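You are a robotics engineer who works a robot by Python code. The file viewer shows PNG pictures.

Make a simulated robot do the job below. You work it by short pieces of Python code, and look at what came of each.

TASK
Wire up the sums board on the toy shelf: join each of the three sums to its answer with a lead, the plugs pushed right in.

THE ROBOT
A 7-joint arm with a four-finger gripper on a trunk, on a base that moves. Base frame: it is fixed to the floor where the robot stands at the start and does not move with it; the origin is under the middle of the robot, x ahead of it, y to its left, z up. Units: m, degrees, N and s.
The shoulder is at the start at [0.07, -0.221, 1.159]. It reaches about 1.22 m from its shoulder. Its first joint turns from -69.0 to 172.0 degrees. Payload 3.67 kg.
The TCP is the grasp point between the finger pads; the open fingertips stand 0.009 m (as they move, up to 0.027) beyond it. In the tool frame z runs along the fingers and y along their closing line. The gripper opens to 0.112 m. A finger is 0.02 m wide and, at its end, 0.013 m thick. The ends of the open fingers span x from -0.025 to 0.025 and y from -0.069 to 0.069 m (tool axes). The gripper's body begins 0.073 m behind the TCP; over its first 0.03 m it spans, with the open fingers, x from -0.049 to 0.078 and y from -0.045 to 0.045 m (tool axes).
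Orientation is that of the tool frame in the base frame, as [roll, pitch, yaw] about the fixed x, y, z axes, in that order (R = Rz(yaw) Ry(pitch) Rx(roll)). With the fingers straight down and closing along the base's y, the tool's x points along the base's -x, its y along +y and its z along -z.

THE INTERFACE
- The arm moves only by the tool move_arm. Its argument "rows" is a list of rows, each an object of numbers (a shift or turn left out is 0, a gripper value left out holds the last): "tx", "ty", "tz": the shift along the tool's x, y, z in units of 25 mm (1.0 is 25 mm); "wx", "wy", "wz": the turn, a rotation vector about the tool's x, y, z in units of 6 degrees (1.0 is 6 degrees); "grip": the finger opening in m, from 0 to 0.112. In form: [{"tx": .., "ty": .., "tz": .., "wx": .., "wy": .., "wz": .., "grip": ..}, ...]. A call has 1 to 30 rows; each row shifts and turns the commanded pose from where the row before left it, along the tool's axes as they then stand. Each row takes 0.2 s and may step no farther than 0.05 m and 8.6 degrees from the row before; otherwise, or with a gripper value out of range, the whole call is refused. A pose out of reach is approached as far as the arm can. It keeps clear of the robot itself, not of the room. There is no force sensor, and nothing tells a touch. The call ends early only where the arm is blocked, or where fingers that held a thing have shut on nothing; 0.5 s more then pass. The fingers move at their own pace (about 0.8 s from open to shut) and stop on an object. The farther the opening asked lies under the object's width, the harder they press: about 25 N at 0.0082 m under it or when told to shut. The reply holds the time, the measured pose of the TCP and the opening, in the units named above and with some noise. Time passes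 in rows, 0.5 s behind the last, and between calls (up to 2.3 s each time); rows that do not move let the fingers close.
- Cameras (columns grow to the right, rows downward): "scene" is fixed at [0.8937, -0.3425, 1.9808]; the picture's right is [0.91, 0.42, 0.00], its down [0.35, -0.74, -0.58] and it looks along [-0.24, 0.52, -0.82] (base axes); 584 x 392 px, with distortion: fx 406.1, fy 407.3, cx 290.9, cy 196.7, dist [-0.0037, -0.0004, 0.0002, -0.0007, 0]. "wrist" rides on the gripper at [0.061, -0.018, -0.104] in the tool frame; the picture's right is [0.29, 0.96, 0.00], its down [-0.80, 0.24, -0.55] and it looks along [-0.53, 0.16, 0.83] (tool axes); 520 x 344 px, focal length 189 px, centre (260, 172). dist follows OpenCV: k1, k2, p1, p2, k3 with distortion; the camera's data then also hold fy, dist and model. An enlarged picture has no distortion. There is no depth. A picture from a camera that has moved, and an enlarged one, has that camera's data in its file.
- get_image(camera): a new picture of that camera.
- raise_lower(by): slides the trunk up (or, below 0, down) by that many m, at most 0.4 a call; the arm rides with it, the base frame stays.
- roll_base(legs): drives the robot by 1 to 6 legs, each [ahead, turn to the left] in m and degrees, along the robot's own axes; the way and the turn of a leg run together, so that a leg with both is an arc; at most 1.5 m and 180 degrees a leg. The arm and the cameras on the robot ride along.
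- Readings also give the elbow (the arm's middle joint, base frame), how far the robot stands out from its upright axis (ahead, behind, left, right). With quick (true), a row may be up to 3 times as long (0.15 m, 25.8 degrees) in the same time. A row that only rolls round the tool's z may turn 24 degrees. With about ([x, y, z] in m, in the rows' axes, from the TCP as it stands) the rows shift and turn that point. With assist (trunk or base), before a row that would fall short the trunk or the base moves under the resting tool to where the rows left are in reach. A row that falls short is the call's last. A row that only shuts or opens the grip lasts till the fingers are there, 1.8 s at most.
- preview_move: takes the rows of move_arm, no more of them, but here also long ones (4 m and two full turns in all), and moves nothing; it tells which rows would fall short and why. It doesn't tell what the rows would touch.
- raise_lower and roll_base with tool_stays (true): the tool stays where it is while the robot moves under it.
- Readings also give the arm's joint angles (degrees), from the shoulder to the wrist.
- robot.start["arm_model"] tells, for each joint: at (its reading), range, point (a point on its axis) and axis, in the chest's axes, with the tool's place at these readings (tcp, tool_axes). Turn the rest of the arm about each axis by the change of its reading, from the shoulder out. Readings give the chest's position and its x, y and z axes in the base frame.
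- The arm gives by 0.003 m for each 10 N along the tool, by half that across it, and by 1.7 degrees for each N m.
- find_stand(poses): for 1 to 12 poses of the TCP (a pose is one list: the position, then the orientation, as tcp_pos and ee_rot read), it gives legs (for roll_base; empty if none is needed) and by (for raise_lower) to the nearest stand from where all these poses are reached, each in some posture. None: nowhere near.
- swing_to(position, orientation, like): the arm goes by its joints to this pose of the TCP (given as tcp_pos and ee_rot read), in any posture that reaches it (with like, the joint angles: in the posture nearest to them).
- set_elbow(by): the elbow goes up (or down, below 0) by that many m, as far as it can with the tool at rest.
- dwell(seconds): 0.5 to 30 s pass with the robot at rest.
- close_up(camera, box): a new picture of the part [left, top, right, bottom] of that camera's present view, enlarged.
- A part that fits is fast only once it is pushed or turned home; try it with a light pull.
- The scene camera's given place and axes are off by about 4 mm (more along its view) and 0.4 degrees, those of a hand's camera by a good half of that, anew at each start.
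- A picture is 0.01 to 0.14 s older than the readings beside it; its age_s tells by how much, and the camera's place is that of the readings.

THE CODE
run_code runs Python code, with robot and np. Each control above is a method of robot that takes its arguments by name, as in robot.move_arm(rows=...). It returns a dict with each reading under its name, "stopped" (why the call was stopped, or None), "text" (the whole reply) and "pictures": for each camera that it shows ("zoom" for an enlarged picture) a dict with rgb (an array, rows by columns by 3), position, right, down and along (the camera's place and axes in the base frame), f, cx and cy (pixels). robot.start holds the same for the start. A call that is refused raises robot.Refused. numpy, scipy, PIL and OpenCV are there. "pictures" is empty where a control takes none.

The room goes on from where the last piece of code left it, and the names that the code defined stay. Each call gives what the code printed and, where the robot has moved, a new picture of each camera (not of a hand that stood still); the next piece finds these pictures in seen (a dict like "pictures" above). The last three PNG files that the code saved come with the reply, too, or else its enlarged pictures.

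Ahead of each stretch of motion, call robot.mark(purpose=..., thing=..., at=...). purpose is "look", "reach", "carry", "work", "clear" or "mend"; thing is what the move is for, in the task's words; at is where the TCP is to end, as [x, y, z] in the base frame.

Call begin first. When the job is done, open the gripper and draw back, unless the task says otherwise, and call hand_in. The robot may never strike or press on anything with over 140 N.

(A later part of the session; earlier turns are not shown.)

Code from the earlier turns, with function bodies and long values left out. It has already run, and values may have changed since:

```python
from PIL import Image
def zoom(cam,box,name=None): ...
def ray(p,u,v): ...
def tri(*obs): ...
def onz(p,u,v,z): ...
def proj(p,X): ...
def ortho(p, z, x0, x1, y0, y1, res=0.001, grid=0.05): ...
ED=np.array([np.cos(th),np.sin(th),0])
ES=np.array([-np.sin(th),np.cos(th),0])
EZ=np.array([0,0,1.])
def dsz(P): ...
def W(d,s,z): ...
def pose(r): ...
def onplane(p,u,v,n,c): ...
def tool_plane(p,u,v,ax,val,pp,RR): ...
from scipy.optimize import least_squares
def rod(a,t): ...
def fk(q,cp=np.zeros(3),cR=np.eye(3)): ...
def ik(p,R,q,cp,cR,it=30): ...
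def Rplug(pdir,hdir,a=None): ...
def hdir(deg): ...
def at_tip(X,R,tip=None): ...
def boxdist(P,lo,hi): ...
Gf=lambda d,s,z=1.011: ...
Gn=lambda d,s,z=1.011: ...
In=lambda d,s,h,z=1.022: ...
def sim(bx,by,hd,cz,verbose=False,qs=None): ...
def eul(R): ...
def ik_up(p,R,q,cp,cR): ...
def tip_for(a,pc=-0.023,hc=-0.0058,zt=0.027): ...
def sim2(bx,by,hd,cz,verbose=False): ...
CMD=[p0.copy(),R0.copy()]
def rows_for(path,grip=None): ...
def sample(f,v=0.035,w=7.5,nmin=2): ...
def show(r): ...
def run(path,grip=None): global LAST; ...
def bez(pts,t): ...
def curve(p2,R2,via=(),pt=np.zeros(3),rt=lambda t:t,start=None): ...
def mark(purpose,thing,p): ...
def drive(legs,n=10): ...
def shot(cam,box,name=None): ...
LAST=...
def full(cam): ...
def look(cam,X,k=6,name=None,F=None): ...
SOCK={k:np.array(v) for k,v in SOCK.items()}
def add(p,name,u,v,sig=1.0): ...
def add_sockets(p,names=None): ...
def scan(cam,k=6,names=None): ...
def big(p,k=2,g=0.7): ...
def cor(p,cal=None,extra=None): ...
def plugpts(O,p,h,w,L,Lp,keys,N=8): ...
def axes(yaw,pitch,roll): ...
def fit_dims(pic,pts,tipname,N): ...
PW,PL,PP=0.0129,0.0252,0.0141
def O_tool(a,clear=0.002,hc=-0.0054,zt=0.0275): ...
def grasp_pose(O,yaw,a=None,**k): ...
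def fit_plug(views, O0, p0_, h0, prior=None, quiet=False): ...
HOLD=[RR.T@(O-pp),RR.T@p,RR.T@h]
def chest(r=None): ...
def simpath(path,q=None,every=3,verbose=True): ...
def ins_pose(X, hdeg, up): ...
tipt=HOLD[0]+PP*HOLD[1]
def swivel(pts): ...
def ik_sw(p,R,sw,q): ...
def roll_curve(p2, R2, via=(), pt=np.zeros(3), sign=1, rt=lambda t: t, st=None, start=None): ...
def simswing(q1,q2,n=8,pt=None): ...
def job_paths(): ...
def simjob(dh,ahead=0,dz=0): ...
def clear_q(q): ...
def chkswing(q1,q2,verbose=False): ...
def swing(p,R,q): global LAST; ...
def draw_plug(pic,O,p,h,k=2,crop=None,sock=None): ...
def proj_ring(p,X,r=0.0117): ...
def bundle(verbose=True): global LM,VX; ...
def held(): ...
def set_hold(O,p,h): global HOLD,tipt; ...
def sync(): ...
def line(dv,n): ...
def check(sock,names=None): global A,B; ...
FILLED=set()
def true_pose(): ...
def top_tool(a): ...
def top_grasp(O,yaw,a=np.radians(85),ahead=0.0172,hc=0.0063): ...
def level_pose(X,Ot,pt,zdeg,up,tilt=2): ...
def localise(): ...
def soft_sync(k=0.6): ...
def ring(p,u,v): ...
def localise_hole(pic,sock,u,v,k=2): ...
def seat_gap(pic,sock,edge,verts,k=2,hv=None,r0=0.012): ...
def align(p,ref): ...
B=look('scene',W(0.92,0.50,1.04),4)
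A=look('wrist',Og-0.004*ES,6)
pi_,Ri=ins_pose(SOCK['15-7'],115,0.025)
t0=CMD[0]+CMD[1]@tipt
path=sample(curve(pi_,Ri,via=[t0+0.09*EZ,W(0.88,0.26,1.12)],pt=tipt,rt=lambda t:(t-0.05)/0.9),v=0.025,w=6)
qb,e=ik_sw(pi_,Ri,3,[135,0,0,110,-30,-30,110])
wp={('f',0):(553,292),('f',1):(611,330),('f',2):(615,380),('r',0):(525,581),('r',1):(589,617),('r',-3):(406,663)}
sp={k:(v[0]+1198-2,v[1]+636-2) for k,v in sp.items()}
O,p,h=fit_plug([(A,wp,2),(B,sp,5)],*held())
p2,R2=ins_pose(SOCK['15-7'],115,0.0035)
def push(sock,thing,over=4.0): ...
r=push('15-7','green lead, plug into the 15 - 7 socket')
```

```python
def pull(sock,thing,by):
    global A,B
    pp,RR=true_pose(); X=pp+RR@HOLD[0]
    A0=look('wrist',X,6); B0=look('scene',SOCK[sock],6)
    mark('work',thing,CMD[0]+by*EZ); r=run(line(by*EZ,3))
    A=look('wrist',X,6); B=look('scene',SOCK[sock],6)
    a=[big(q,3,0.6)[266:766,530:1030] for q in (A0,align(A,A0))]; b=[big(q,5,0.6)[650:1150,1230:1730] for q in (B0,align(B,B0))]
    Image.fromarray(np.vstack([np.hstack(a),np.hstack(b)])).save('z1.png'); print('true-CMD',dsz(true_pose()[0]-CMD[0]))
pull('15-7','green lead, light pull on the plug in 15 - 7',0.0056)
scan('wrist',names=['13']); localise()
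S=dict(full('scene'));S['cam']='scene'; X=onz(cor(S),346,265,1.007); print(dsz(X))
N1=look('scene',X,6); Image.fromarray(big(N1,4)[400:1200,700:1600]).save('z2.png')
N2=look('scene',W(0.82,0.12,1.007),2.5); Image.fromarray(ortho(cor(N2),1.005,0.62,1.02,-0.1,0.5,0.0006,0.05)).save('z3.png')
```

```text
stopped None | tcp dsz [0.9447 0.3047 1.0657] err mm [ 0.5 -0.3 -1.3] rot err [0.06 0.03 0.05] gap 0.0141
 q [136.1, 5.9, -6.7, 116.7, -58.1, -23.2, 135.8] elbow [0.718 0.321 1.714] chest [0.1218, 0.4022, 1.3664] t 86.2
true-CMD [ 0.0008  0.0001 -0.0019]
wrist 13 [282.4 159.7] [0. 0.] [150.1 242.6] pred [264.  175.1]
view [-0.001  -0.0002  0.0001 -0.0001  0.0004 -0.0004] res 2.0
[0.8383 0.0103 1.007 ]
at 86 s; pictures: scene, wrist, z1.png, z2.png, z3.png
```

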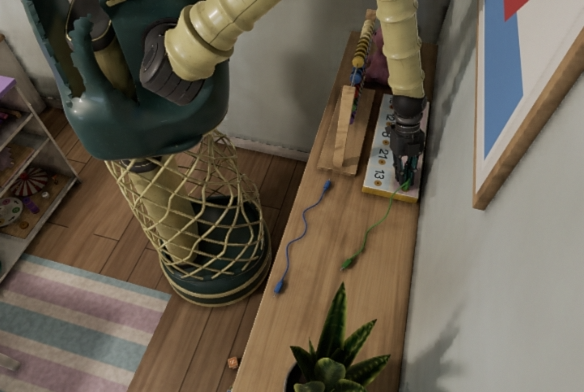

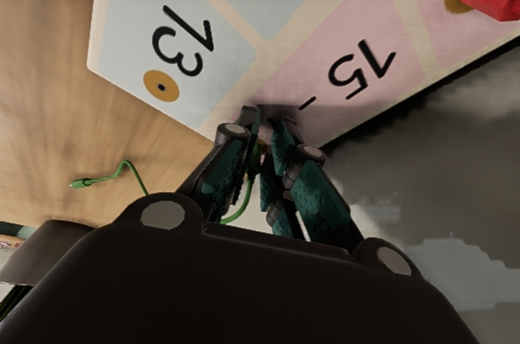

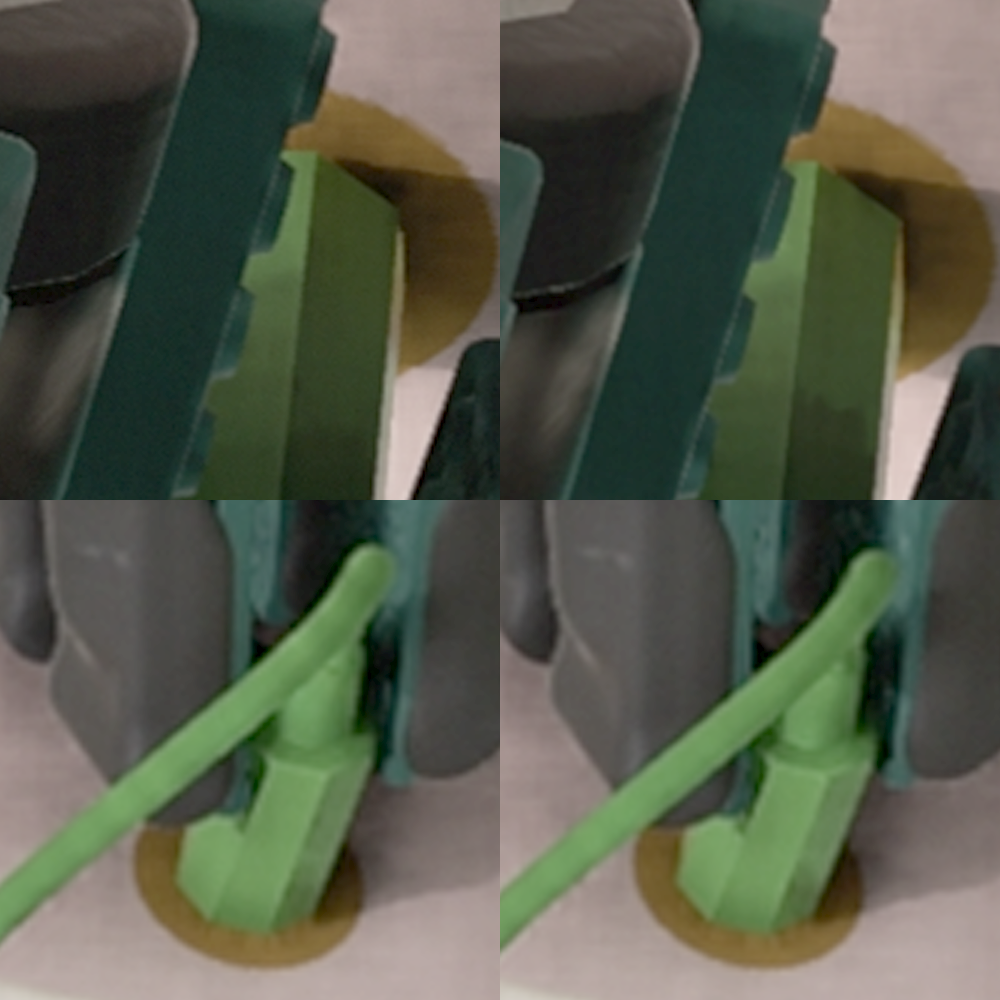

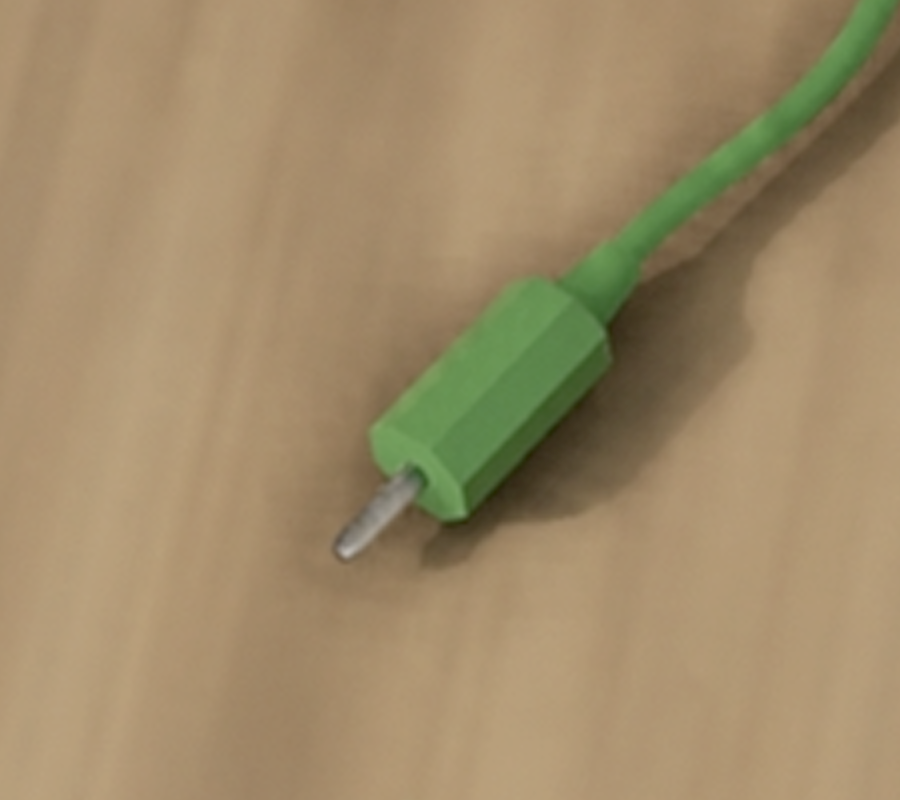

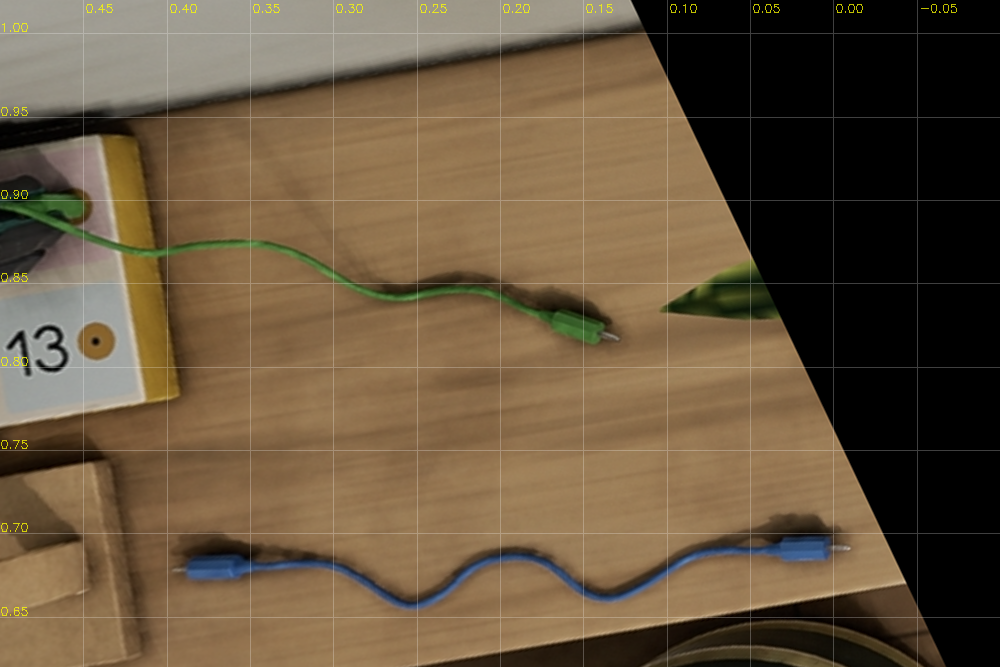

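```python
FILLED.add('15-7')
sp={'tip':(347,546),('f',0):(433,443),('f',1):(396,424),('f',-1):(464,485),('f',-2):(467,515),('r',0):(576,298),('r',-1):(606,335)}
sp={k:(v[0]+700-1.5,v[1]+400-1.5) for k,v in sp.items()}
On,pn,hn=fit_plug([(N1,sp,4)],X,hdir(241),EZ,prior=lambda O,p,h:[(O[2]-1.007)/.0001,p[2]/.003]); yaw=np.degrees(np.arctan2(pn@ES,pn@ED))%360; print(yaw)
pg,Rg,Ot,pt=top_grasp(On,yaw)
neutral=CMD[0]-0.0018*EZ; pre=pg+0.035*EZ
pathA=[(neutral,CMD[1].copy())]*2+sample(curve(pre,Rg,via=[neutral+0.13*EZ,pre+W(0.01,0.04,0.13)],start=(neutral,CMD[1]),rt=lambda t:(t-0.12)/0.75),v=0.03,w=6)
q=simpath(pathA+[(pg,Rg)],every=2); print(robot.preview_move(rows=rows_for(pathA+[(pg,Rg)]))['text'])
```

```text
O [0.8329 0.0037 1.007 ] p [-0.4682 -0.8836  0.0002] | tool O [-0.1901 -0.2353  0.1228] tip [-0.1981 -0.2467  0.1253] a -73.0 side -53.9 roll -6.4 res 1.2 sd [0.0003 0.0002 0.0001 0.0223 0.0657 0.0159]
242.08294672715368
0 [136.   6.  -7. 117. -58. -23. 136.] e 0.0000 tcp [0.944 0.305 1.065] elb [0.72 0.32 1.71] arm-abacus 0.054 hand-abacus 0.085 wall 0.036
2 [137.   7.  -6. 117. -58. -24. 135.] e 0.0002 tcp [0.944 0.304 1.077] elb [0.71 0.31 1.72] arm-abacus 0.057 hand-abacus 0.085 wall 0.036
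4 [143.  10.  -6. 119. -55. -29. 132.] e 0.0000 tcp [0.938 0.287 1.122] elb [0.69 0.26 1.75] arm-abacus 0.069 hand-abacus 0.083 wall 0.039
6 [149.  15.  -9. 120. -50. -32. 134.] e 0.0000 tcp [0.923 0.247 1.151] elb [0.67 0.21 1.77] arm-abacus 0.081 hand-abacus 0.089 wall 0.047
8 [153.  19. -14. 122. -47. -33. 135.] e 0.0000 tcp [0.905 0.195 1.162] elb [0.65 0.15 1.78] arm-abacus 0.100 hand-abacus 0.097 wall 0.060
10 [156.  24. -20. 123. -44. -32. 138.] e 0.0000 tcp [0.886 0.141 1.156] elb [0.64 0.1  1.78] arm-abacus 0.134 hand-abacus 0.123 wall 0.075
12 [157.  28. -26. 124. -42. -30. 140.] e 0.0000 tcp [0.869 0.092 1.132] elb [0.64 0.06 1.77] arm-abacus 0.176 hand-abacus 0.163 wall 0.090
14 [155.  32. -30. 123. -42. -26. 141.] e 0.0000 tcp [0.857 0.054 1.091] elb [0.66 0.03 1.74] arm-abacus 0.212 hand-abacus 0.197 wall 0.101
16 [152.  33. -31. 123. -43. -23. 141.] e 0.0001 tcp [0.854 0.043 1.065] elb [0.68 0.03 1.73] arm-abacus 0.221 hand-abacus 0.206 wall 0.104
17 [147.  34. -29. 122. -44. -19. 143.] e 0.0000 tcp [0.854 0.043 1.03 ] elb [0.7  0.04 1.7 ] arm-abacus 0.221 hand-abacus 0.206 wall 0.104
every row is in reach
at 86 s; pictures: scene, wrist
```

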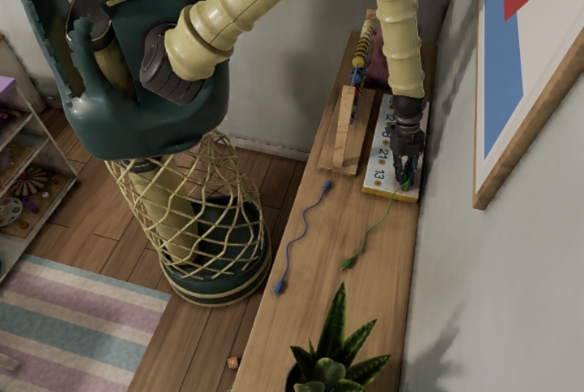

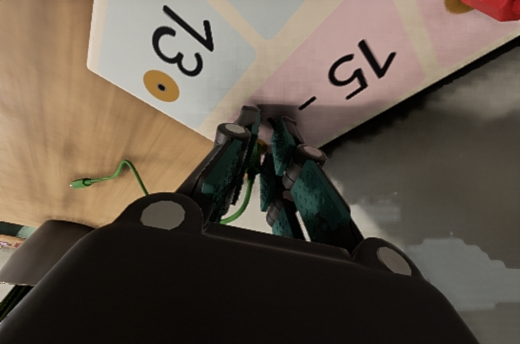

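```python
mark('clear','green lead, plug in 15 - 7',neutral)
r=run(pathA[:2],lambda i,n:None if i==0 else 0.034)
mark('reach','green lead, second plug',pg)
r=run(pathA[2:])
A=look('wrist',On+W(.004,.01,0),5); Image.fromarray(draw_plug(A,On,pn,hn)).save('z1.png')
N1=look('scene',On,6); Image.fromarray(draw_plug(N1,On,pn,hn,k=4,crop=(350,350))).save('z2.png')
print('true-CMD',dsz(true_pose()[0]-CMD[0]))
```

```text
stopped None | tcp dsz [0.9455 0.3049 1.0677] err mm [ 1.4 -0.1  2.5] rot err [-0.21 -0.1   0.05] gap 0.0338
 q [136.1, 5.7, -6.8, 116.6, -58.1, -23.4, 135.8] elbow [0.717 0.321 1.715] chest [0.1214, 0.4021, 1.3667] t 86.9
stopped None | tcp dsz [0.8543 0.0432 1.0667] err mm [0.7 0.5 2. ] rot err [-0.09  0.05  0.17] gap 0.0338
 q [152.4, 33.2, -30.4, 122.7, -43.6, -23.0, 141.9] elbow [0.674 0.034 1.732] chest [0.1216, 0.4018, 1.3675] t 91.0
crop origin 815 472 scale 4
true-CMD [-0.     -0.0007  0.0027]
at 91 s; pictures: scene, wrist, z1.png, z2.png
```

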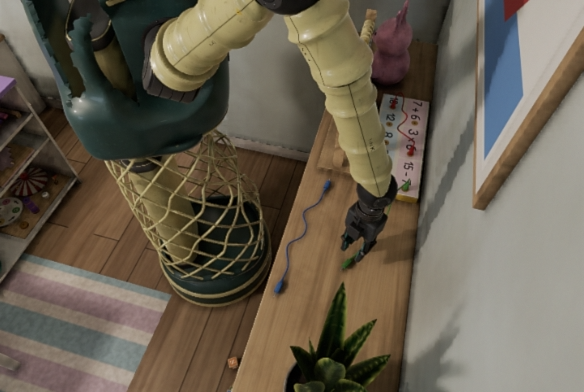

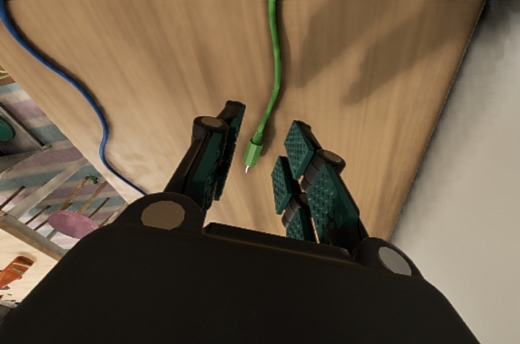

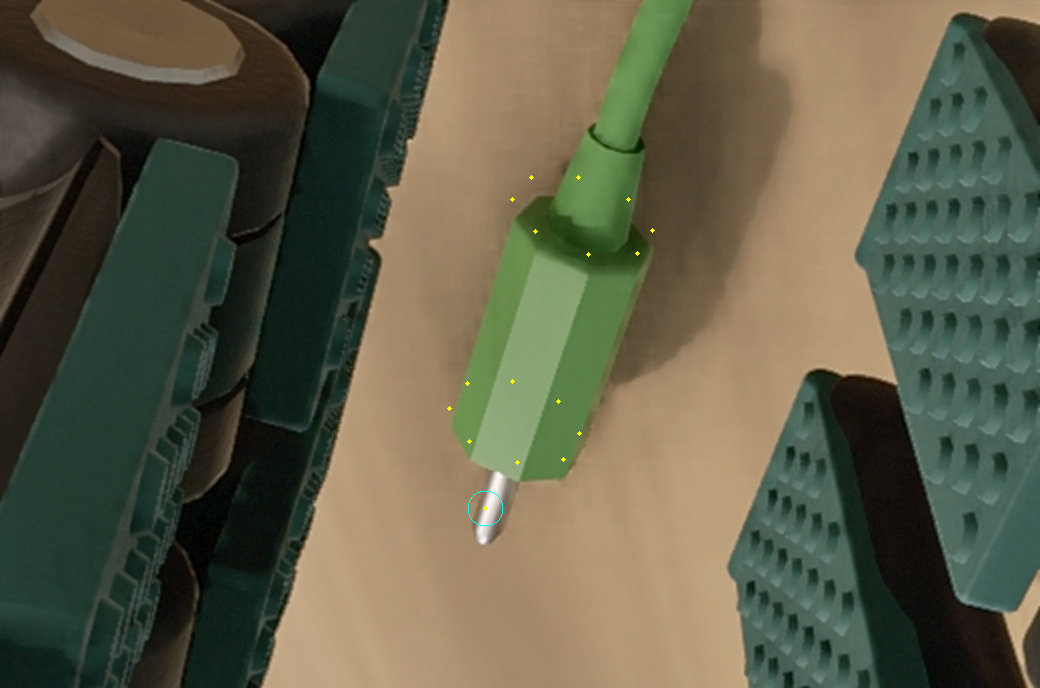

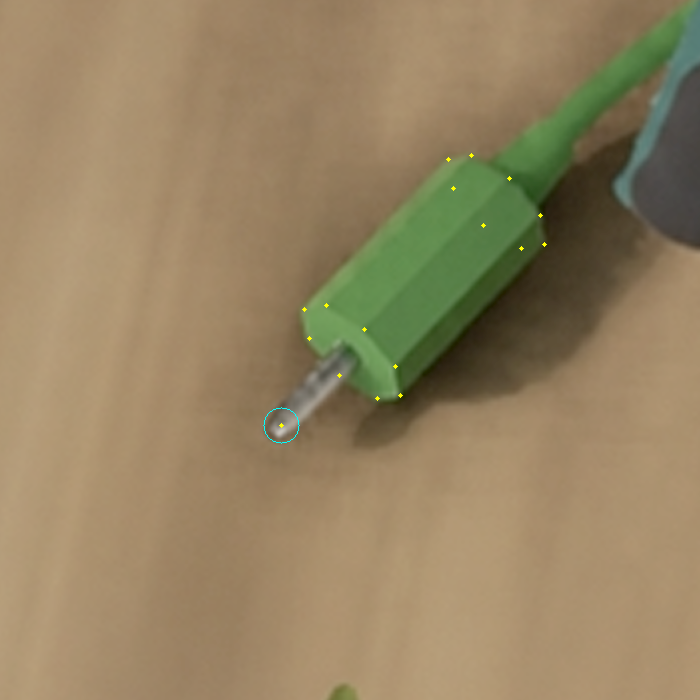

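```python
def localise_plug(pic,pts,O,p,h,k=2,sig=3.0):
    keys=list(pts); P=plugpts(O,p,rod(p,-np.pi/8)@h,PW,PL,PP,keys); uv=np.array([pts[q] for q in keys])/k
    s=least_squares(lambda e:np.r_[(proj(cor(pic,extra=e),P)-uv).ravel()/sig,e[:3]/.0006,e[3:]/.001],np.zeros(6),x_scale=1e-3); VX[LAST['clock']]=s.x; print('view',s.x)
wp={'tip':(488,526),('f',2):(451,428),('f',1):(471,461),('f',0):(519,481),('f',-1):(564,478),('r',2):(515,220),('r',1):(537,251),('r',0):(588,272),('r',-1):(638,270)}
localise_plug(A,wp,On,pn,hn,sig=8); print('true-CMD',dsz(true_pose()[0]-CMD[0]))
soft_sync()
pg,Rg,Ot,pt=top_grasp(On,yaw,hc=0.0065)
path=sample(curve(pg,Rg),v=0.012); path+=[path[-1]]*2
r=run(path,lambda i,n:0.0 if i==n-1 else None)
A=look('wrist',On+W(.002,.005,0),5); N1=look('scene',On,6)
set_hold(On,pn,hn)
Image.fromarray(draw_plug(A,On,pn,hn)).save('z1.png'); Image.fromarray(draw_plug(N1,On,pn,hn,k=4,crop=(350,350))).save('z2.png'); print('true-CMD',dsz(true_pose()[0]-CMD[0]))
```

```text
view [-0.0001  0.0009 -0.0006  0.0005  0.     -0.0001]
true-CMD [0.     0.0002 0.0021]
stopped None | tcp dsz [0.8521 0.0432 1.0285] err mm [-1.5  0.5 -1. ] rot err [-0.18  0.09 -0.33] gap 0.0138
 q [147.2, 34.0, -29.2, 121.8, -45.0, -19.3, 144.2] elbow [0.702 0.042 1.704] chest [0.1216, 0.4021, 1.3673] t 93.0
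hold [-0.0429  0.0016  0.028 ] [-0.9959  0.0062  0.09  ] corner clearance 0.0674
crop origin 815 472 scale 4
true-CMD [-0.0006  0.0016  0.0014]
at 93 s; pictures: scene, wrist, z1.png, z2.png
```

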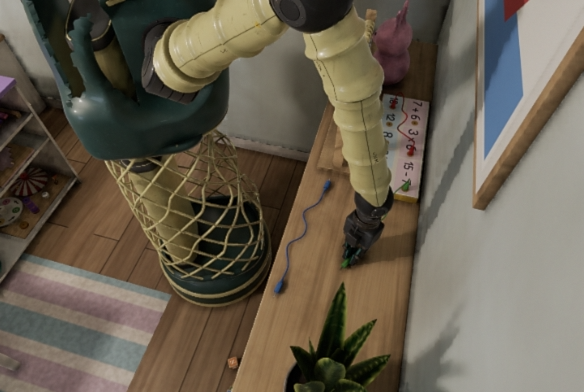

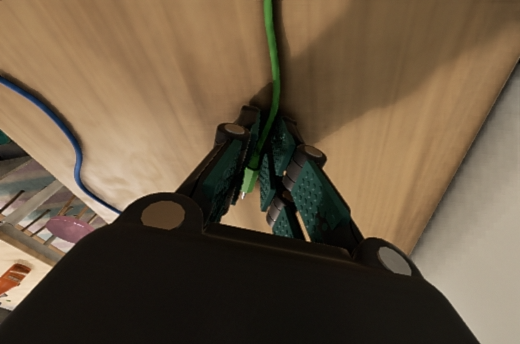

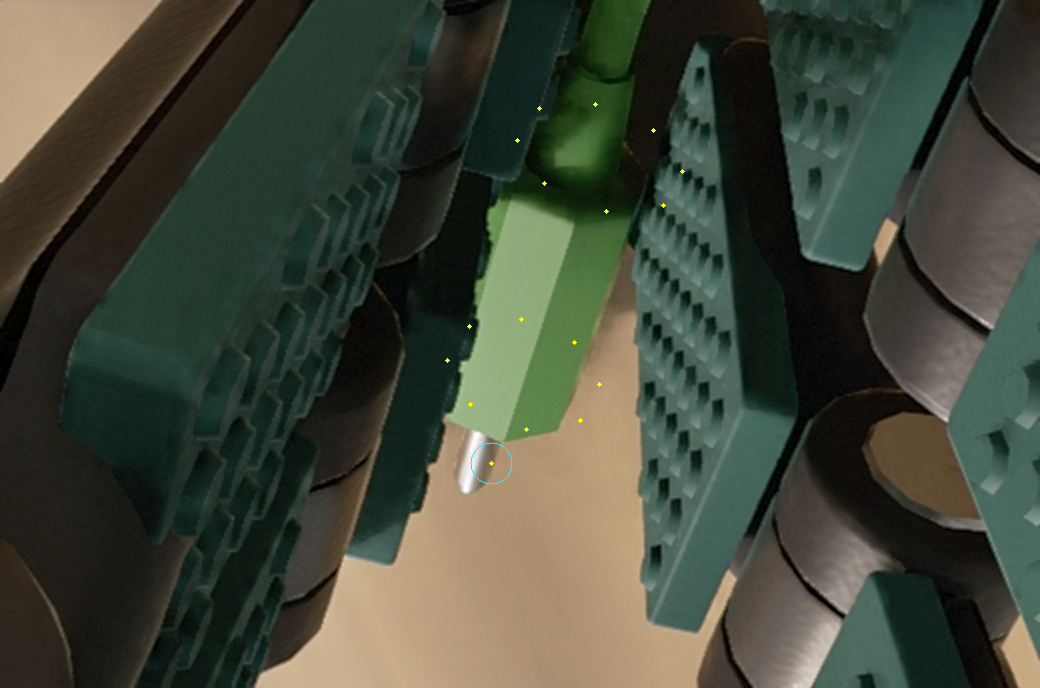

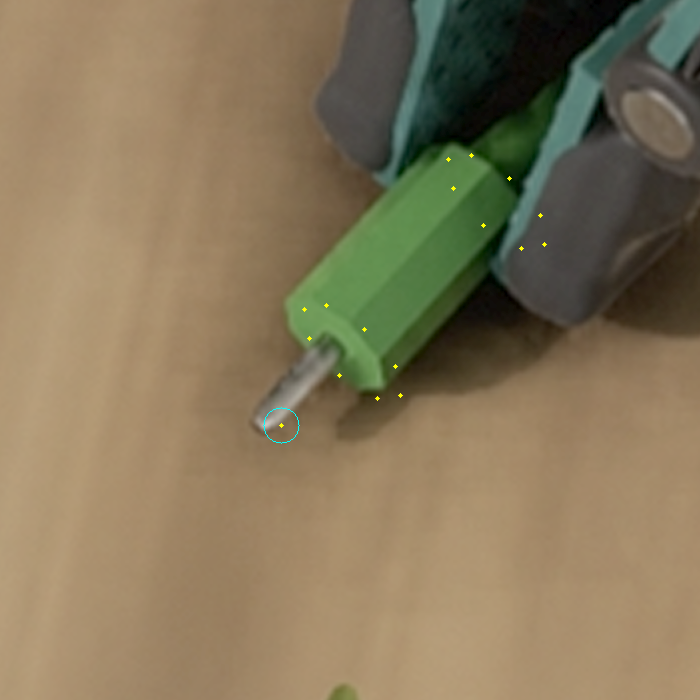

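```python
def avg_view():
    i=LAST['clock']; VX[i]=np.zeros(6); a,Ra=true_pose(); b,Rb=pose(LAST)
    m=(a+b+CMD[0])/3; VX[i]=np.r_[m-a,0,0,0]; print('view',VX[i])
avg_view()
wp={'tip':(471,476),('f',1):(447,420),('f',0):(505,441),('f',-1):(558,431),('r',1):(511,199),('r',0):(574,222),('r',-1):(633,216)}
sp={'tip':(267,417),('f',0):(346,317),('f',1):(309,295),('f',-1):(379,355),('f',-2):(384,386),('f',2):(286,301),('r',0):(495,168)}
sp={k:(v[0]+815-1.5,v[1]+472-1.5) for k,v in sp.items()}
O,p,h=fit_plug([(A,wp,2),(N1,sp,4)],On,pn,hn,prior=lambda O,p,h:[(O[2]-1.007)/.0002]); set_hold(O,p,h)
p8,R8=level_pose(SOCK['8'],HOLD[0],HOLD[1],90,0.025)
pathB=sample(curve(p8,R8,via=[CMD[0]+W(0.01,0.03,0.14),p8+W(0.02,-0.2,0.08)],rt=lambda t:(t-0.05)/0.9),v=0.03,w=6)
simpath(pathB[:10],every=1)
for k in (4,6,8):
    qa=simpath(pathB[:k+1],verbose=False)
    for sw in (10,20):
        qb,e=ik_sw(p8,R8,sw,[115,20,10,110,50,-50,20]); qc=simpath([(p8-0.02*EZ,R8),(p8-0.04*EZ,R8)],qb,verbose=False)
        print(k,sw,qb.round(0),'%.4f'%e,chkswing(qa,qb,k==6 and sw==20),clear_q(qc)[0],dsz(fk(qc,*chest())[2][3]))
```

```text
view [ 0.0001 -0.0009 -0.0013  0.      0.      0.    ]
O [0.831  0.0036 1.0077] p [-0.4484 -0.8937 -0.0127] | tool O [-0.0428  0.0002  0.0248] tip [-0.0568  0.0006  0.0263] a -84.1 side 1.6 roll -2.0 res 3.4 sd [0.0001 0.0001 0.0001 0.008  0.0171 0.0042]
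hold [-0.0432 -0.0004  0.026 ] [-0.9943  0.0284  0.1027] corner clearance 0.0674
0 [149.  34. -29. 122. -45. -21. 144.] e 0.0002 tcp [0.854 0.045 1.041] elb [0.7  0.04 1.71] arm-abacus 0.219 hand-abacus 0.204 wall 0.104
1 [153.  36. -30. 122. -44. -23. 141.] e 0.0000 tcp [0.856 0.052 1.06 ] elb [0.67 0.01 1.72] arm-abacus 0.223 hand-abacus 0.202 wall 0.103
2 [160.  40. -30. 123. -44. -26. 137.] e 0.0000 tcp [0.859 0.061 1.08 ] elb [ 0.64 -0.04  1.72] arm-abacus 0.232 hand-abacus 0.202 wall 0.103
3 [166.  44. -31. 123. -42. -28. 134.] e 0.0000 tcp [0.861 0.073 1.097] elb [ 0.61 -0.08  1.71] arm-abacus 0.240 hand-abacus 0.200 wall 0.102
4 [170.  46. -32. 123. -36. -29. 126.] e 0.0000 tcp [0.864 0.087 1.113] elb [ 0.59 -0.1   1.71] arm-abacus 0.246 hand-abacus 0.196 wall 0.100
5 [170.  44. -33. 123. -21. -27. 111.] e 0.0001 tcp [0.867 0.103 1.126] elb [ 0.59 -0.09  1.71] arm-abacus 0.250 hand-abacus 0.192 wall 0.098
6 [170.  44. -33. 123.  -8. -27.  98.] e 0.0000 tcp [0.87  0.121 1.137] elb [ 0.59 -0.09  1.72] arm-abacus 0.252 hand-abacus 0.186 wall 0.096
7 [170.  44. -33. 123.   3. -28.  87.] e 0.0000 tcp [0.873 0.141 1.146] elb [ 0.59 -0.09  1.72] arm-abacus 0.251 hand-abacus 0.179 wall 0.094
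8 [170.  45. -32. 122.  11. -30.  78.] e 0.0000 tcp [0.875 0.163 1.153] elb [ 0.59 -0.1   1.71] arm-abacus 0.248 hand-abacus 0.170 wall 0.092
9 [170.  48. -30. 122.  16. -30.  73.] e 0.0000 tcp [0.878 0.186 1.157] elb [ 0.6  -0.11  1.69] arm-abacus 0.242 hand-abacus 0.160 wall 0.089
4 10 [128.  29.  -9. 118.  85. -73.   7.] 0.0000 arm-ab 0.099 hand-ab 0.016 wall 0.077 tip zmin 1.055 [0.0994 0.0541 0.0829] [0.8161 0.1429 1.5787]
4 20 [129.  37.  -4. 118.  80. -64.   8.] 0.0000 arm-ab 0.099 hand-ab 0.020 wall 0.078 tip zmin 1.055 [0.0994 0.0541 0.0829] [0.809  0.0758 1.5631]
6 10 [128.  29.  -9. 118.  85. -73.   7.] 0.0000 arm-ab 0.099 hand-ab 0.037 wall 0.076 tip zmin 1.055 [0.0994 0.0541 0.0829] [0.8161 0.1429 1.5787]
[[0.852 0.084 1.088 0.252 0.186 0.096]
 [0.843 0.117 1.082 0.238 0.159 0.098]
 [0.834 0.152 1.076 0.224 0.129 0.094]
 [0.828 0.19  1.071 0.21  0.1   0.088]
 [0.825 0.23  1.068 0.196 0.074 0.083]
 [0.824 0.27  1.066 0.181 0.052 0.079]
 [0.827 0.311 1.064 0.166 0.042 0.078]
 [0.833 0.35  1.063 0.15  0.041 0.078]
 [0.844 0.387 1.062 0.134 0.048 0.08 ]
 [0.858 0.421 1.059 0.117 0.049 0.084]
 [0.875 0.449 1.055 0.099 0.054 0.083]]
6 20 [129.  37.  -4. 118.  80. -64.   8.] 0.0000 arm-ab 0.099 hand-ab 0.039 wall 0.078 tip zmin 1.055 [0.0994 0.0541 0.0829] [0.809  0.0758 1.5631]
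8 10 [128.  29.  -9. 118.  85. -73.   7.] 0.0000 arm-ab 0.099 hand-ab 0.051 wall 0.076 tip zmin 1.055 [0.0994 0.0541 0.0829] [0.8161 0.1429 1.5787]
8 20 [129.  37.  -4. 118.  80. -64.   8.] 0.0000 arm-ab 0.099 hand-ab 0.053 wall 0.078 tip zmin 1.055 [0.0994 0.0541 0.0829] [0.809  0.0758 1.5631]
at 93 s; pictures: none, as the robot has not moved
```

```python
pathB=sample(curve(p8,R8,via=[CMD[0]+W(0.01,0.05,0.14),p8+W(0.02,-0.15,0.07)],rt=lambda t:(t-0.05)/0.95),v=0.03,w=6)
qa=simpath(pathB[:9],every=2); t=robot.preview_move(rows=rows_for(pathB[:9]))['text']; print(t)
if 'every row' in t:
    mark('carry','green lead, second plug to the 8 socket',p8)
    r=run(pathB[:9])
    qb,e=ik_sw(p8,R8,15,[115,20,10,110,50,-50,20]); print(chkswing(np.array(r['joint angles']),qb,True))
    B=look('scene',W(0.9,0.25,1.06),3); Image.fromarray(big(B)).save('z2.png')
```

```text
0 [149.  34. -29. 122. -45. -21. 144.] e 0.0002 tcp [0.854 0.047 1.04 ] elb [0.7  0.04 1.71] arm-abacus 0.217 hand-abacus 0.203 wall 0.104
2 [160.  40. -29. 123. -43. -25. 138.] e 0.0000 tcp [0.859 0.071 1.081] elb [ 0.64 -0.03  1.72] arm-abacus 0.224 hand-abacus 0.193 wall 0.102
4 [170.  47. -29. 124. -40. -29. 131.] e 0.0000 tcp [0.865 0.108 1.115] elb [ 0.59 -0.11  1.7 ] arm-abacus 0.229 hand-abacus 0.179 wall 0.099
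6 [170.  46. -29. 124. -14. -26. 106.] e 0.0000 tcp [0.871 0.153 1.139] elb [ 0.59 -0.1   1.71] arm-abacus 0.225 hand-abacus 0.161 wall 0.095
8 [170.  49. -26. 124.   1. -26.  90.] e 0.0000 tcp [0.877 0.204 1.152] elb [ 0.6  -0.12  1.68] arm-abacus 0.212 hand-abacus 0.138 wall 0.090
every row is in reach
stopped None | tcp dsz [0.8788 0.2043 1.151 ] err mm [ 1.7 -0.1 -1.3] rot err [-0.02 -0.02 -0.07] gap 0.0138
 q [169.5, 49.2, -26.0, 123.6, 2.5, -25.9, 89.1] elbow [ 0.601 -0.117  1.687] chest [0.1218, 0.4017, 1.3672] t 95.8
[[0.865 0.178 1.095 0.213 0.126 0.088]
 [0.852 0.198 1.09  0.205 0.107 0.093]
 [0.842 0.221 1.087 0.197 0.087 0.093]
 [0.834 0.247 1.084 0.188 0.069 0.088]
 [0.83  0.276 1.082 0.178 0.054 0.084]
 [0.829 0.306 1.08  0.167 0.045 0.081]
 [0.832 0.337 1.078 0.156 0.04  0.079]
 [0.838 0.368 1.075 0.143 0.045 0.079]
 [0.848 0.397 1.071 0.13  0.049 0.081]
 [0.86  0.425 1.064 0.115 0.05  0.084]
 [0.875 0.449 1.055 0.099 0.054 0.083]]
arm-ab 0.099 hand-ab 0.040 wall 0.079 tip zmin 1.055
at 96 s; pictures: scene, wrist, z2.png
```

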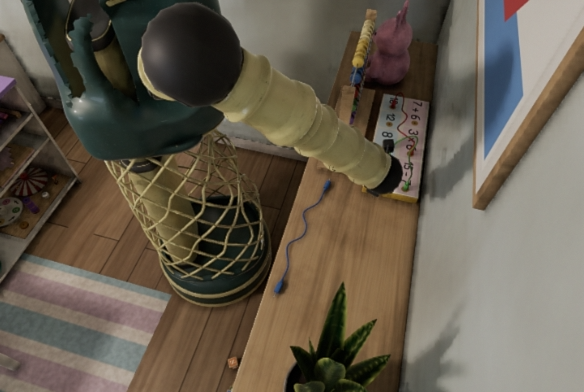

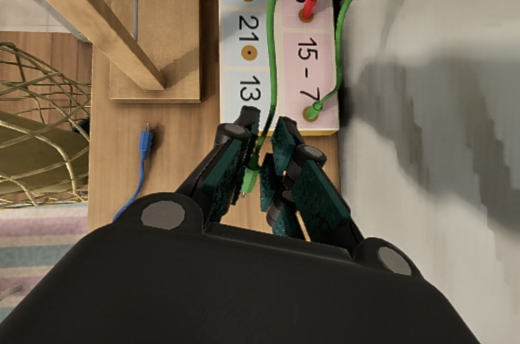

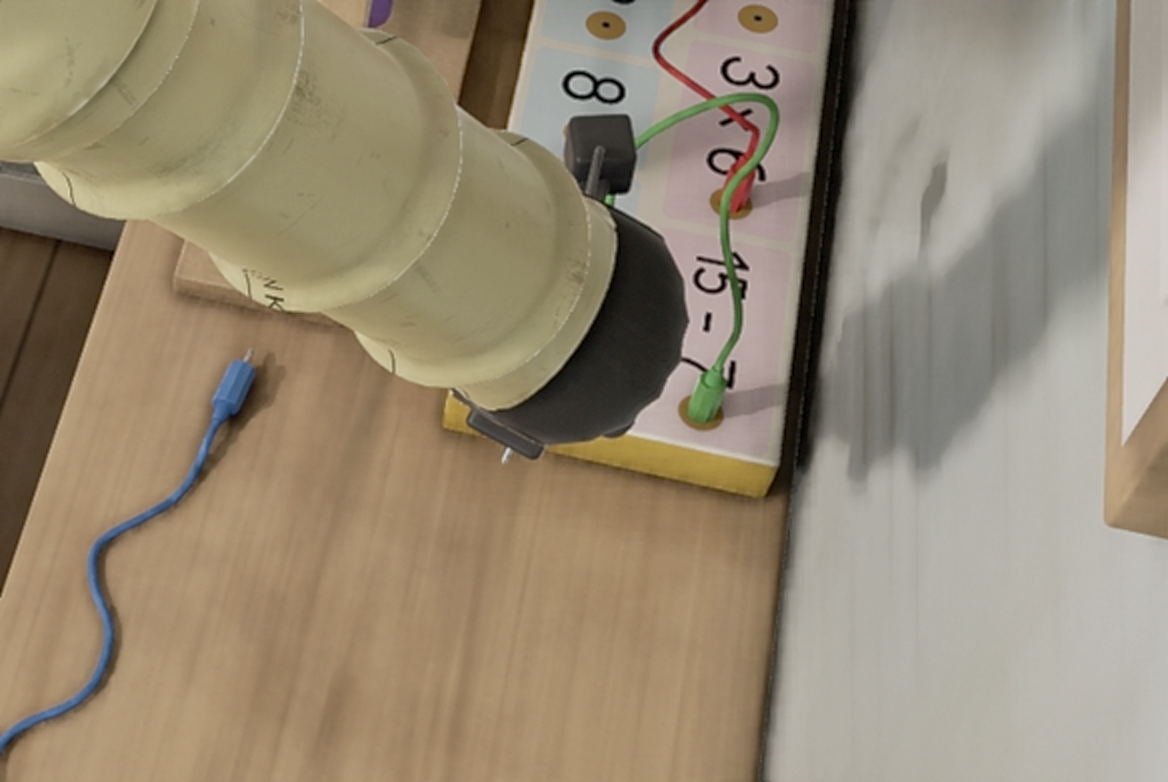

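```python
scan('wrist',names=['21','8']); localise()
pp,RR=true_pose(); Bp=look('scene',pp+RR@tipt,6); Image.fromarray(draw_plug(Bp,*held(),k=4,crop=(250,250))).save('z3.png')
r=swing(p8,R8,qb)
scan('wrist',names=['8','12','7+6']); localise()
pp,RR=true_pose()
A=look('wrist',pp+RR@(HOLD[0]+0.008*HOLD[1]),4.5); Image.fromarray(draw_plug(A,*held(),sock=SOCK['8'])).save('z1.png')
B=look('scene',W(0.92,0.36,1.06),3.5); Image.fromarray(big(B)).save('z2.png')
O,p,h=held(); print('tip-socket',dsz(O+PP*p-SOCK['8']),dsz(p),'true-CMD',dsz(pp-CMD[0]))
```

```text
wrist 21 [273.4 171.1] [0. 0.] [91.  96.9] pred [263.2 175.2]
view [-0.0005  0.0002  0.0002  0.0003  0.0005  0.0004] res 1.1
crop origin 988 464 scale 4
stopped None | tcp dsz [0.8773 0.4298 1.1149] err mm [ 0.2 -0.4 -0.7] rot err [-0.01  0.13  0.05] gap 0.0138
 q [128.5, 35.5, -5.3, 118.1, 80.8, -66.0, 8.1] elbow [0.793 0.082 1.605] chest [0.1218, 0.402, 1.3674] t 100.2
 wanted [128.4  32.8  -7.  118.2  82.6 -68.8   7.6]
wrist 8 [268.9 157.7] [0. 0.] [107.7 128.7] pred [261.2 175. ]
view [-0.0003 -0.0012 -0.0008 -0.0011  0.0002  0.0002] res 2.3
tip-socket [-0.0002 -0.0006  0.0245] [-0.0033 -0.0361 -0.9993] true-CMD [-0.     -0.0005 -0.0005]
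at 100 s; pictures: scene, wrist, z3.png, z1.png, z2.png
```

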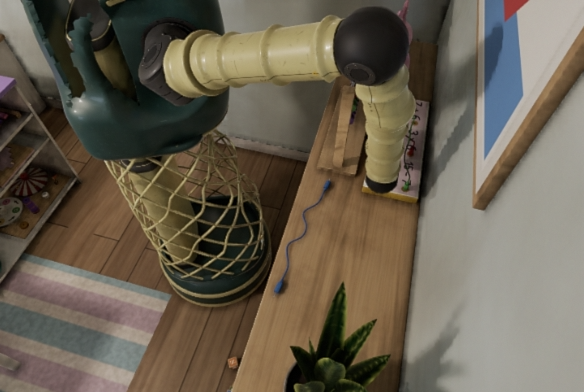

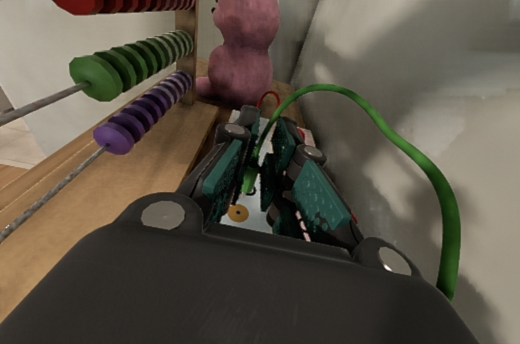

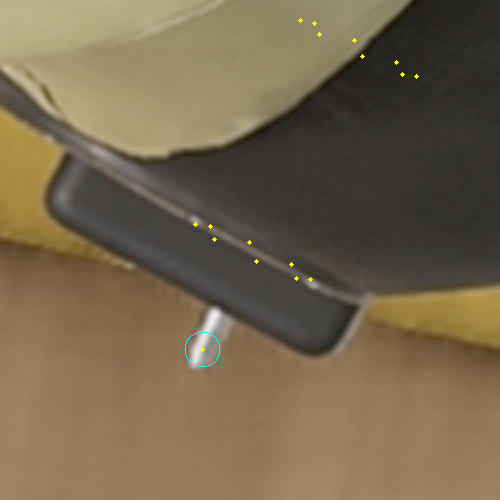

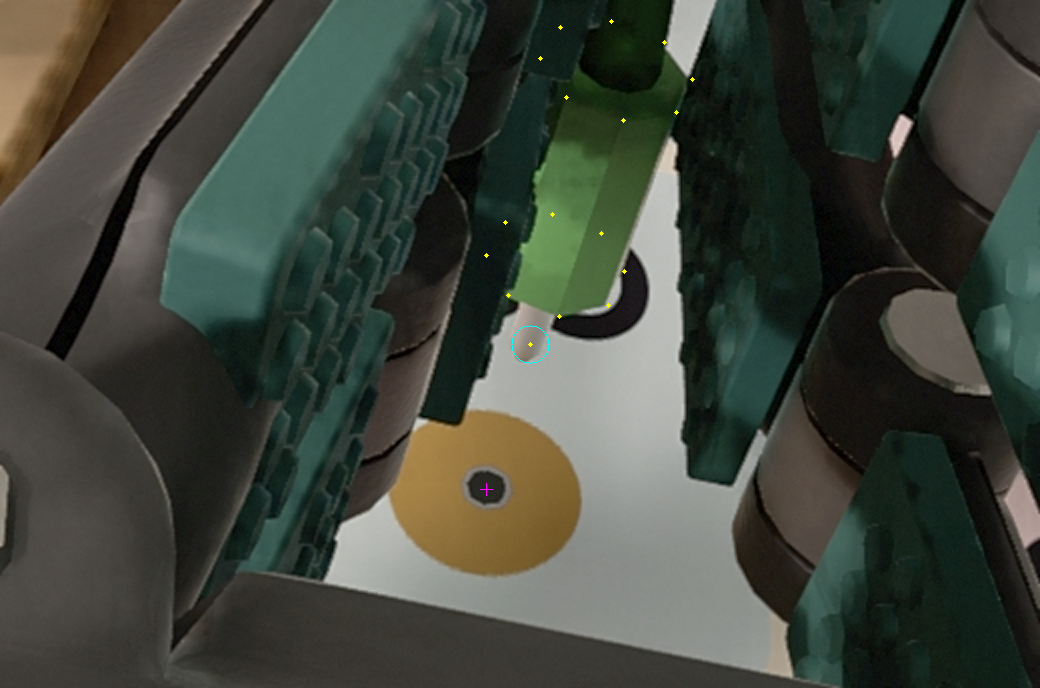

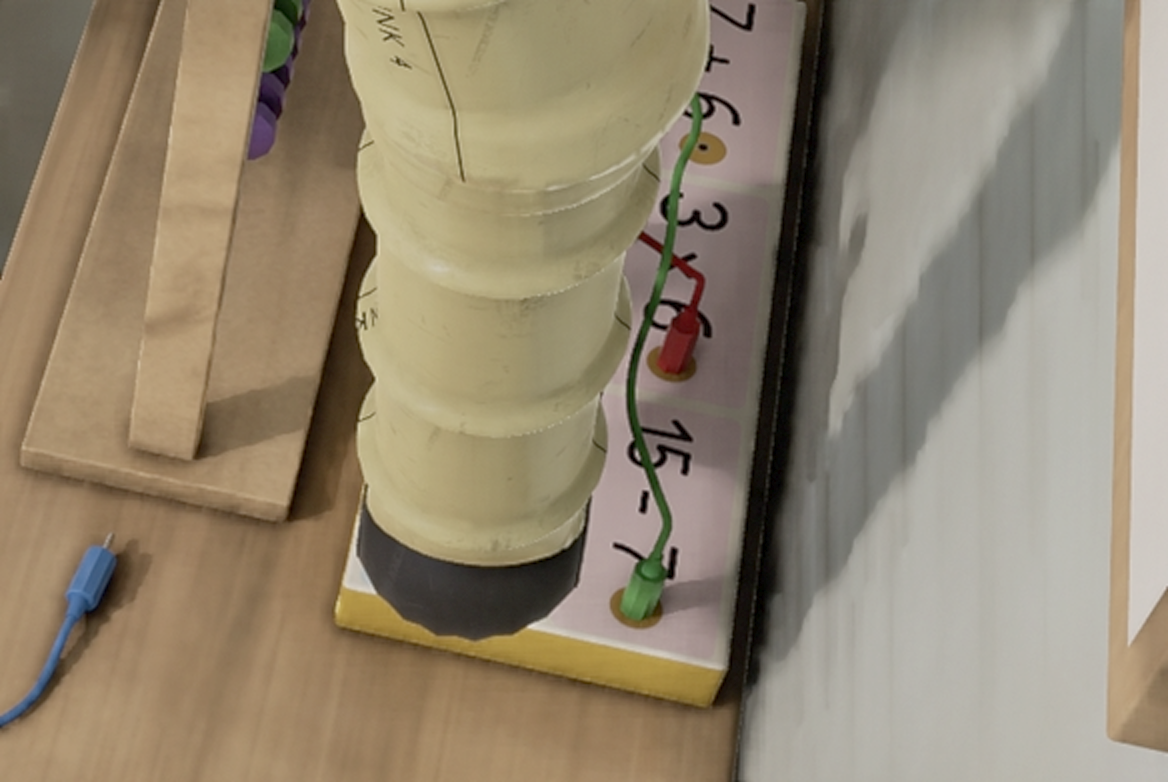

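```python
soft_sync()
p2,R2=level_pose(SOCK['8'],HOLD[0],HOLD[1],90,0.003,tilt=1)
r=run(sample(curve(p2,R2),v=0.01))
scan('wrist',names=['12']); localise(); pp,RR=true_pose()
A=look('wrist',pp+RR@(HOLD[0]+0.004*HOLD[1]),6); Image.fromarray(draw_plug(A,*held(),sock=SOCK['8'])).save('z1.png')
O,p,h=held(); print('tip-socket',dsz(O+PP*p-SOCK['8']),dsz(p),'true-CMD',dsz(pp-CMD[0]),'block z',(pp+RR@[-.049,0,-.087])[2]-1.03)
```

```text
stopped None | tcp dsz [0.8759 0.4295 1.0937] err mm [-1.2  0.4  0.4] rot err [ 0.19 -0.01  0.05] gap 0.0138
 q [125.2, 36.8, -3.8, 116.8, 80.5, -66.9, 6.3] elbow [0.805 0.08  1.578] chest [0.1216, 0.402, 1.3673] t 101.5
view [0. 0. 0. 0. 0. 0.] res 0.0
tip-socket [-0.0009 -0.0004  0.0044] [-0.0002 -0.0143 -0.9999] true-CMD [-0.0009 -0.0006  0.0013] block z 0.026104610564219977
at 101 s; pictures: scene, wrist, z1.png
```

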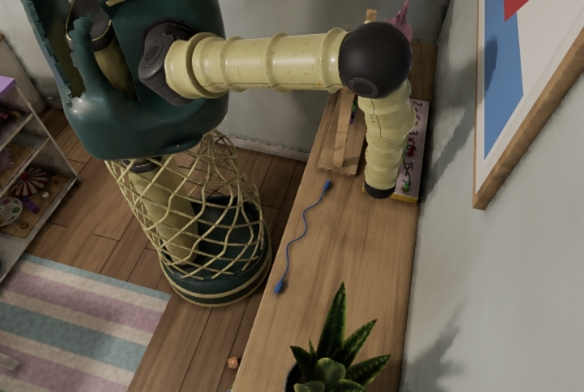

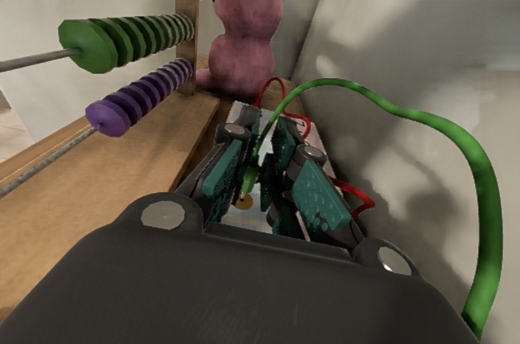

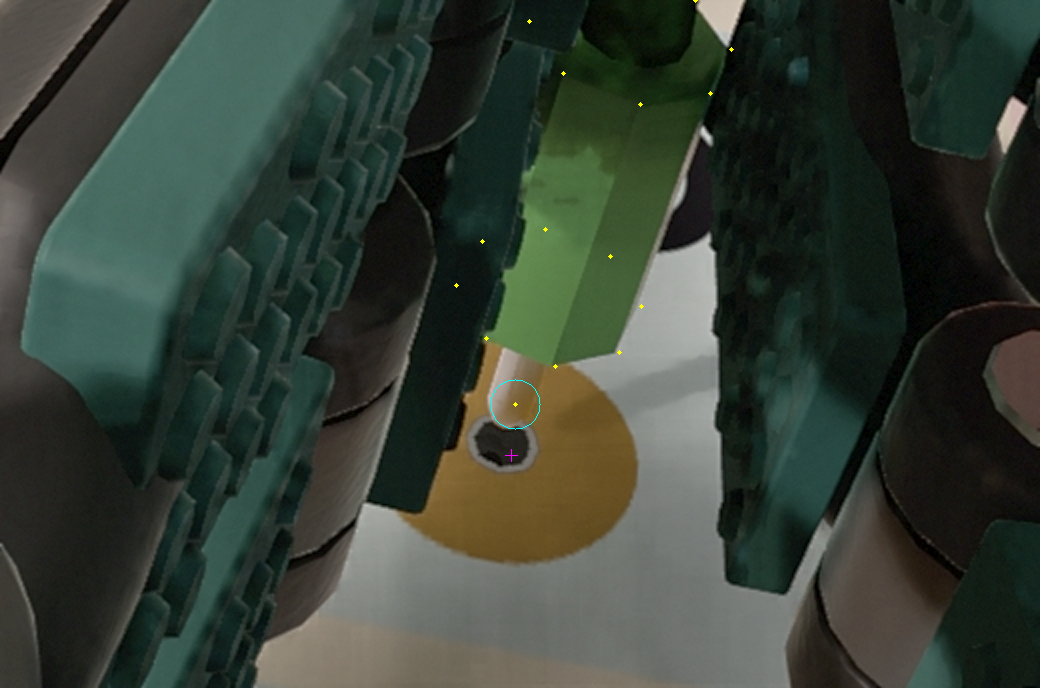

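```python
localise_hole(A,'8',503,444)
O,p,h=held(); print('tip-socket',dsz(O+PP*p-SOCK['8']),'true-CMD',dsz(true_pose()[0]-CMD[0]))
r=push('8','green lead, second plug into the 8 socket',over=3.2)
pp,RR=true_pose()
A=look('wrist',pp+RR@(HOLD[0]-0.002*HOLD[1]),6); Image.fromarray(draw_plug(A,*held(),sock=SOCK['8'])).save('z1.png')
O,p,h=held(); print('front-socket',dsz(O-SOCK['8']),dsz(p),'true-CMD',dsz(pp-CMD[0]),'block z',(pp+RR@[-.049,0,-.087])[2]-1.03)
```

```text
view [ 0.0007 -0.0002 -0.0002 -0.0002 -0.0004 -0.0004]
tip-socket [-0.0001 -0.0007  0.0042] true-CMD [-0.0002 -0.0009  0.0011]
stopped None | tcp dsz [0.8768 0.4288 1.0766] err mm [-0.5 -1.1  4.1] rot err [ 0.64 -0.27  0.06] gap 0.0138
 q [122.6, 36.8, -2.8, 115.4, 80.7, -67.7, 5.2] elbow [0.809 0.083 1.56 ] chest [0.1218, 0.4018, 1.3679] t 103.4
front-socket [-0.0006  0.0012  0.0013] [ 0.0048 -0.0081 -1.    ] true-CMD [-0.0009 -0.0003  0.0047] block z 0.008206637872211875
at 103 s; pictures: scene, wrist, z1.png
```

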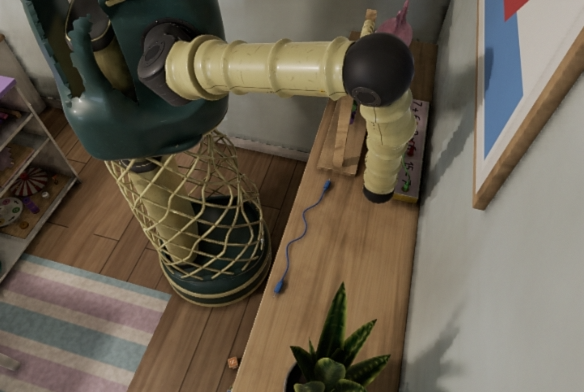

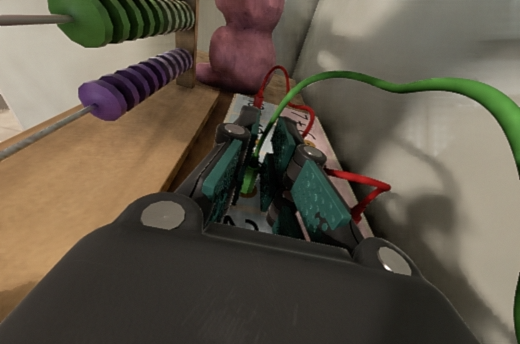

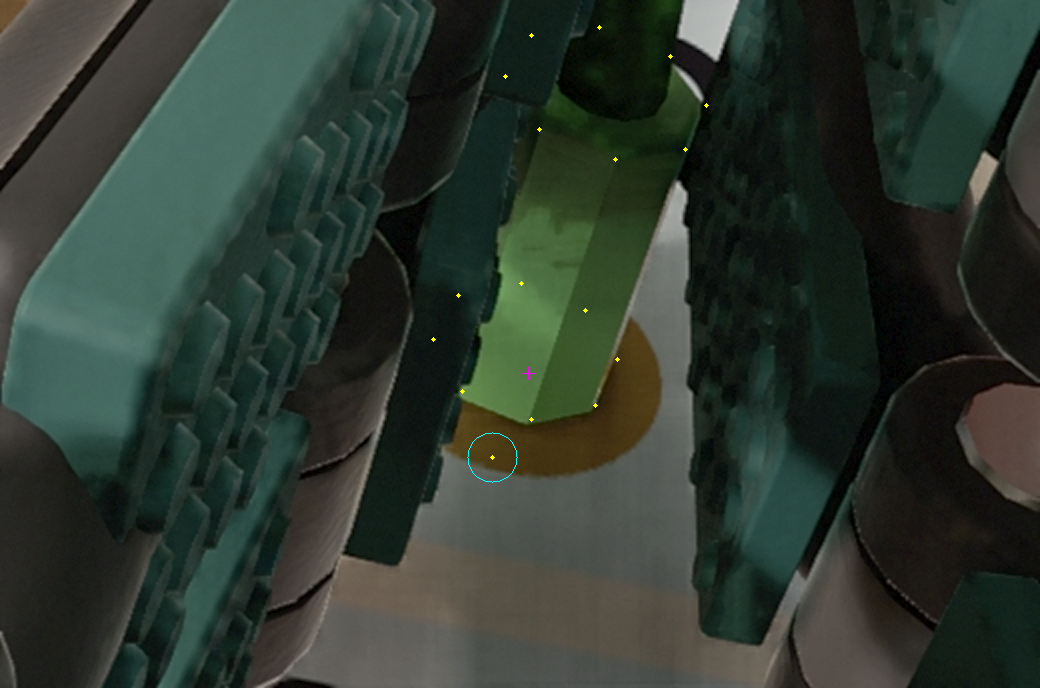

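```python
pull('8','green lead, light pull on the plug in 8',0.0048)
Ob=W(0.7337,0.2648,1.007)
G=look('scene',Ob,6); Image.fromarray(draw_plug(G,Ob,hdir(82.6),EZ,k=5,crop=(300,300))).save('z2.png')
```

```text
stopped None | tcp dsz [0.877  0.4291 1.0767] err mm [-0.3 -0.7 -0.6] rot err [ 0.36 -0.15  0.05] gap 0.0138
 q [122.9, 36.8, -2.9, 115.6, 80.7, -67.4, 5.4] elbow [0.812 0.083 1.563] chest [0.1219, 0.4015, 1.3684] t 104.1
true-CMD [-0.0002 -0.0005  0.0006]
crop origin 1173 714 scale 5
at 104 s; pictures: scene, wrist, z1.png, z2.png
```

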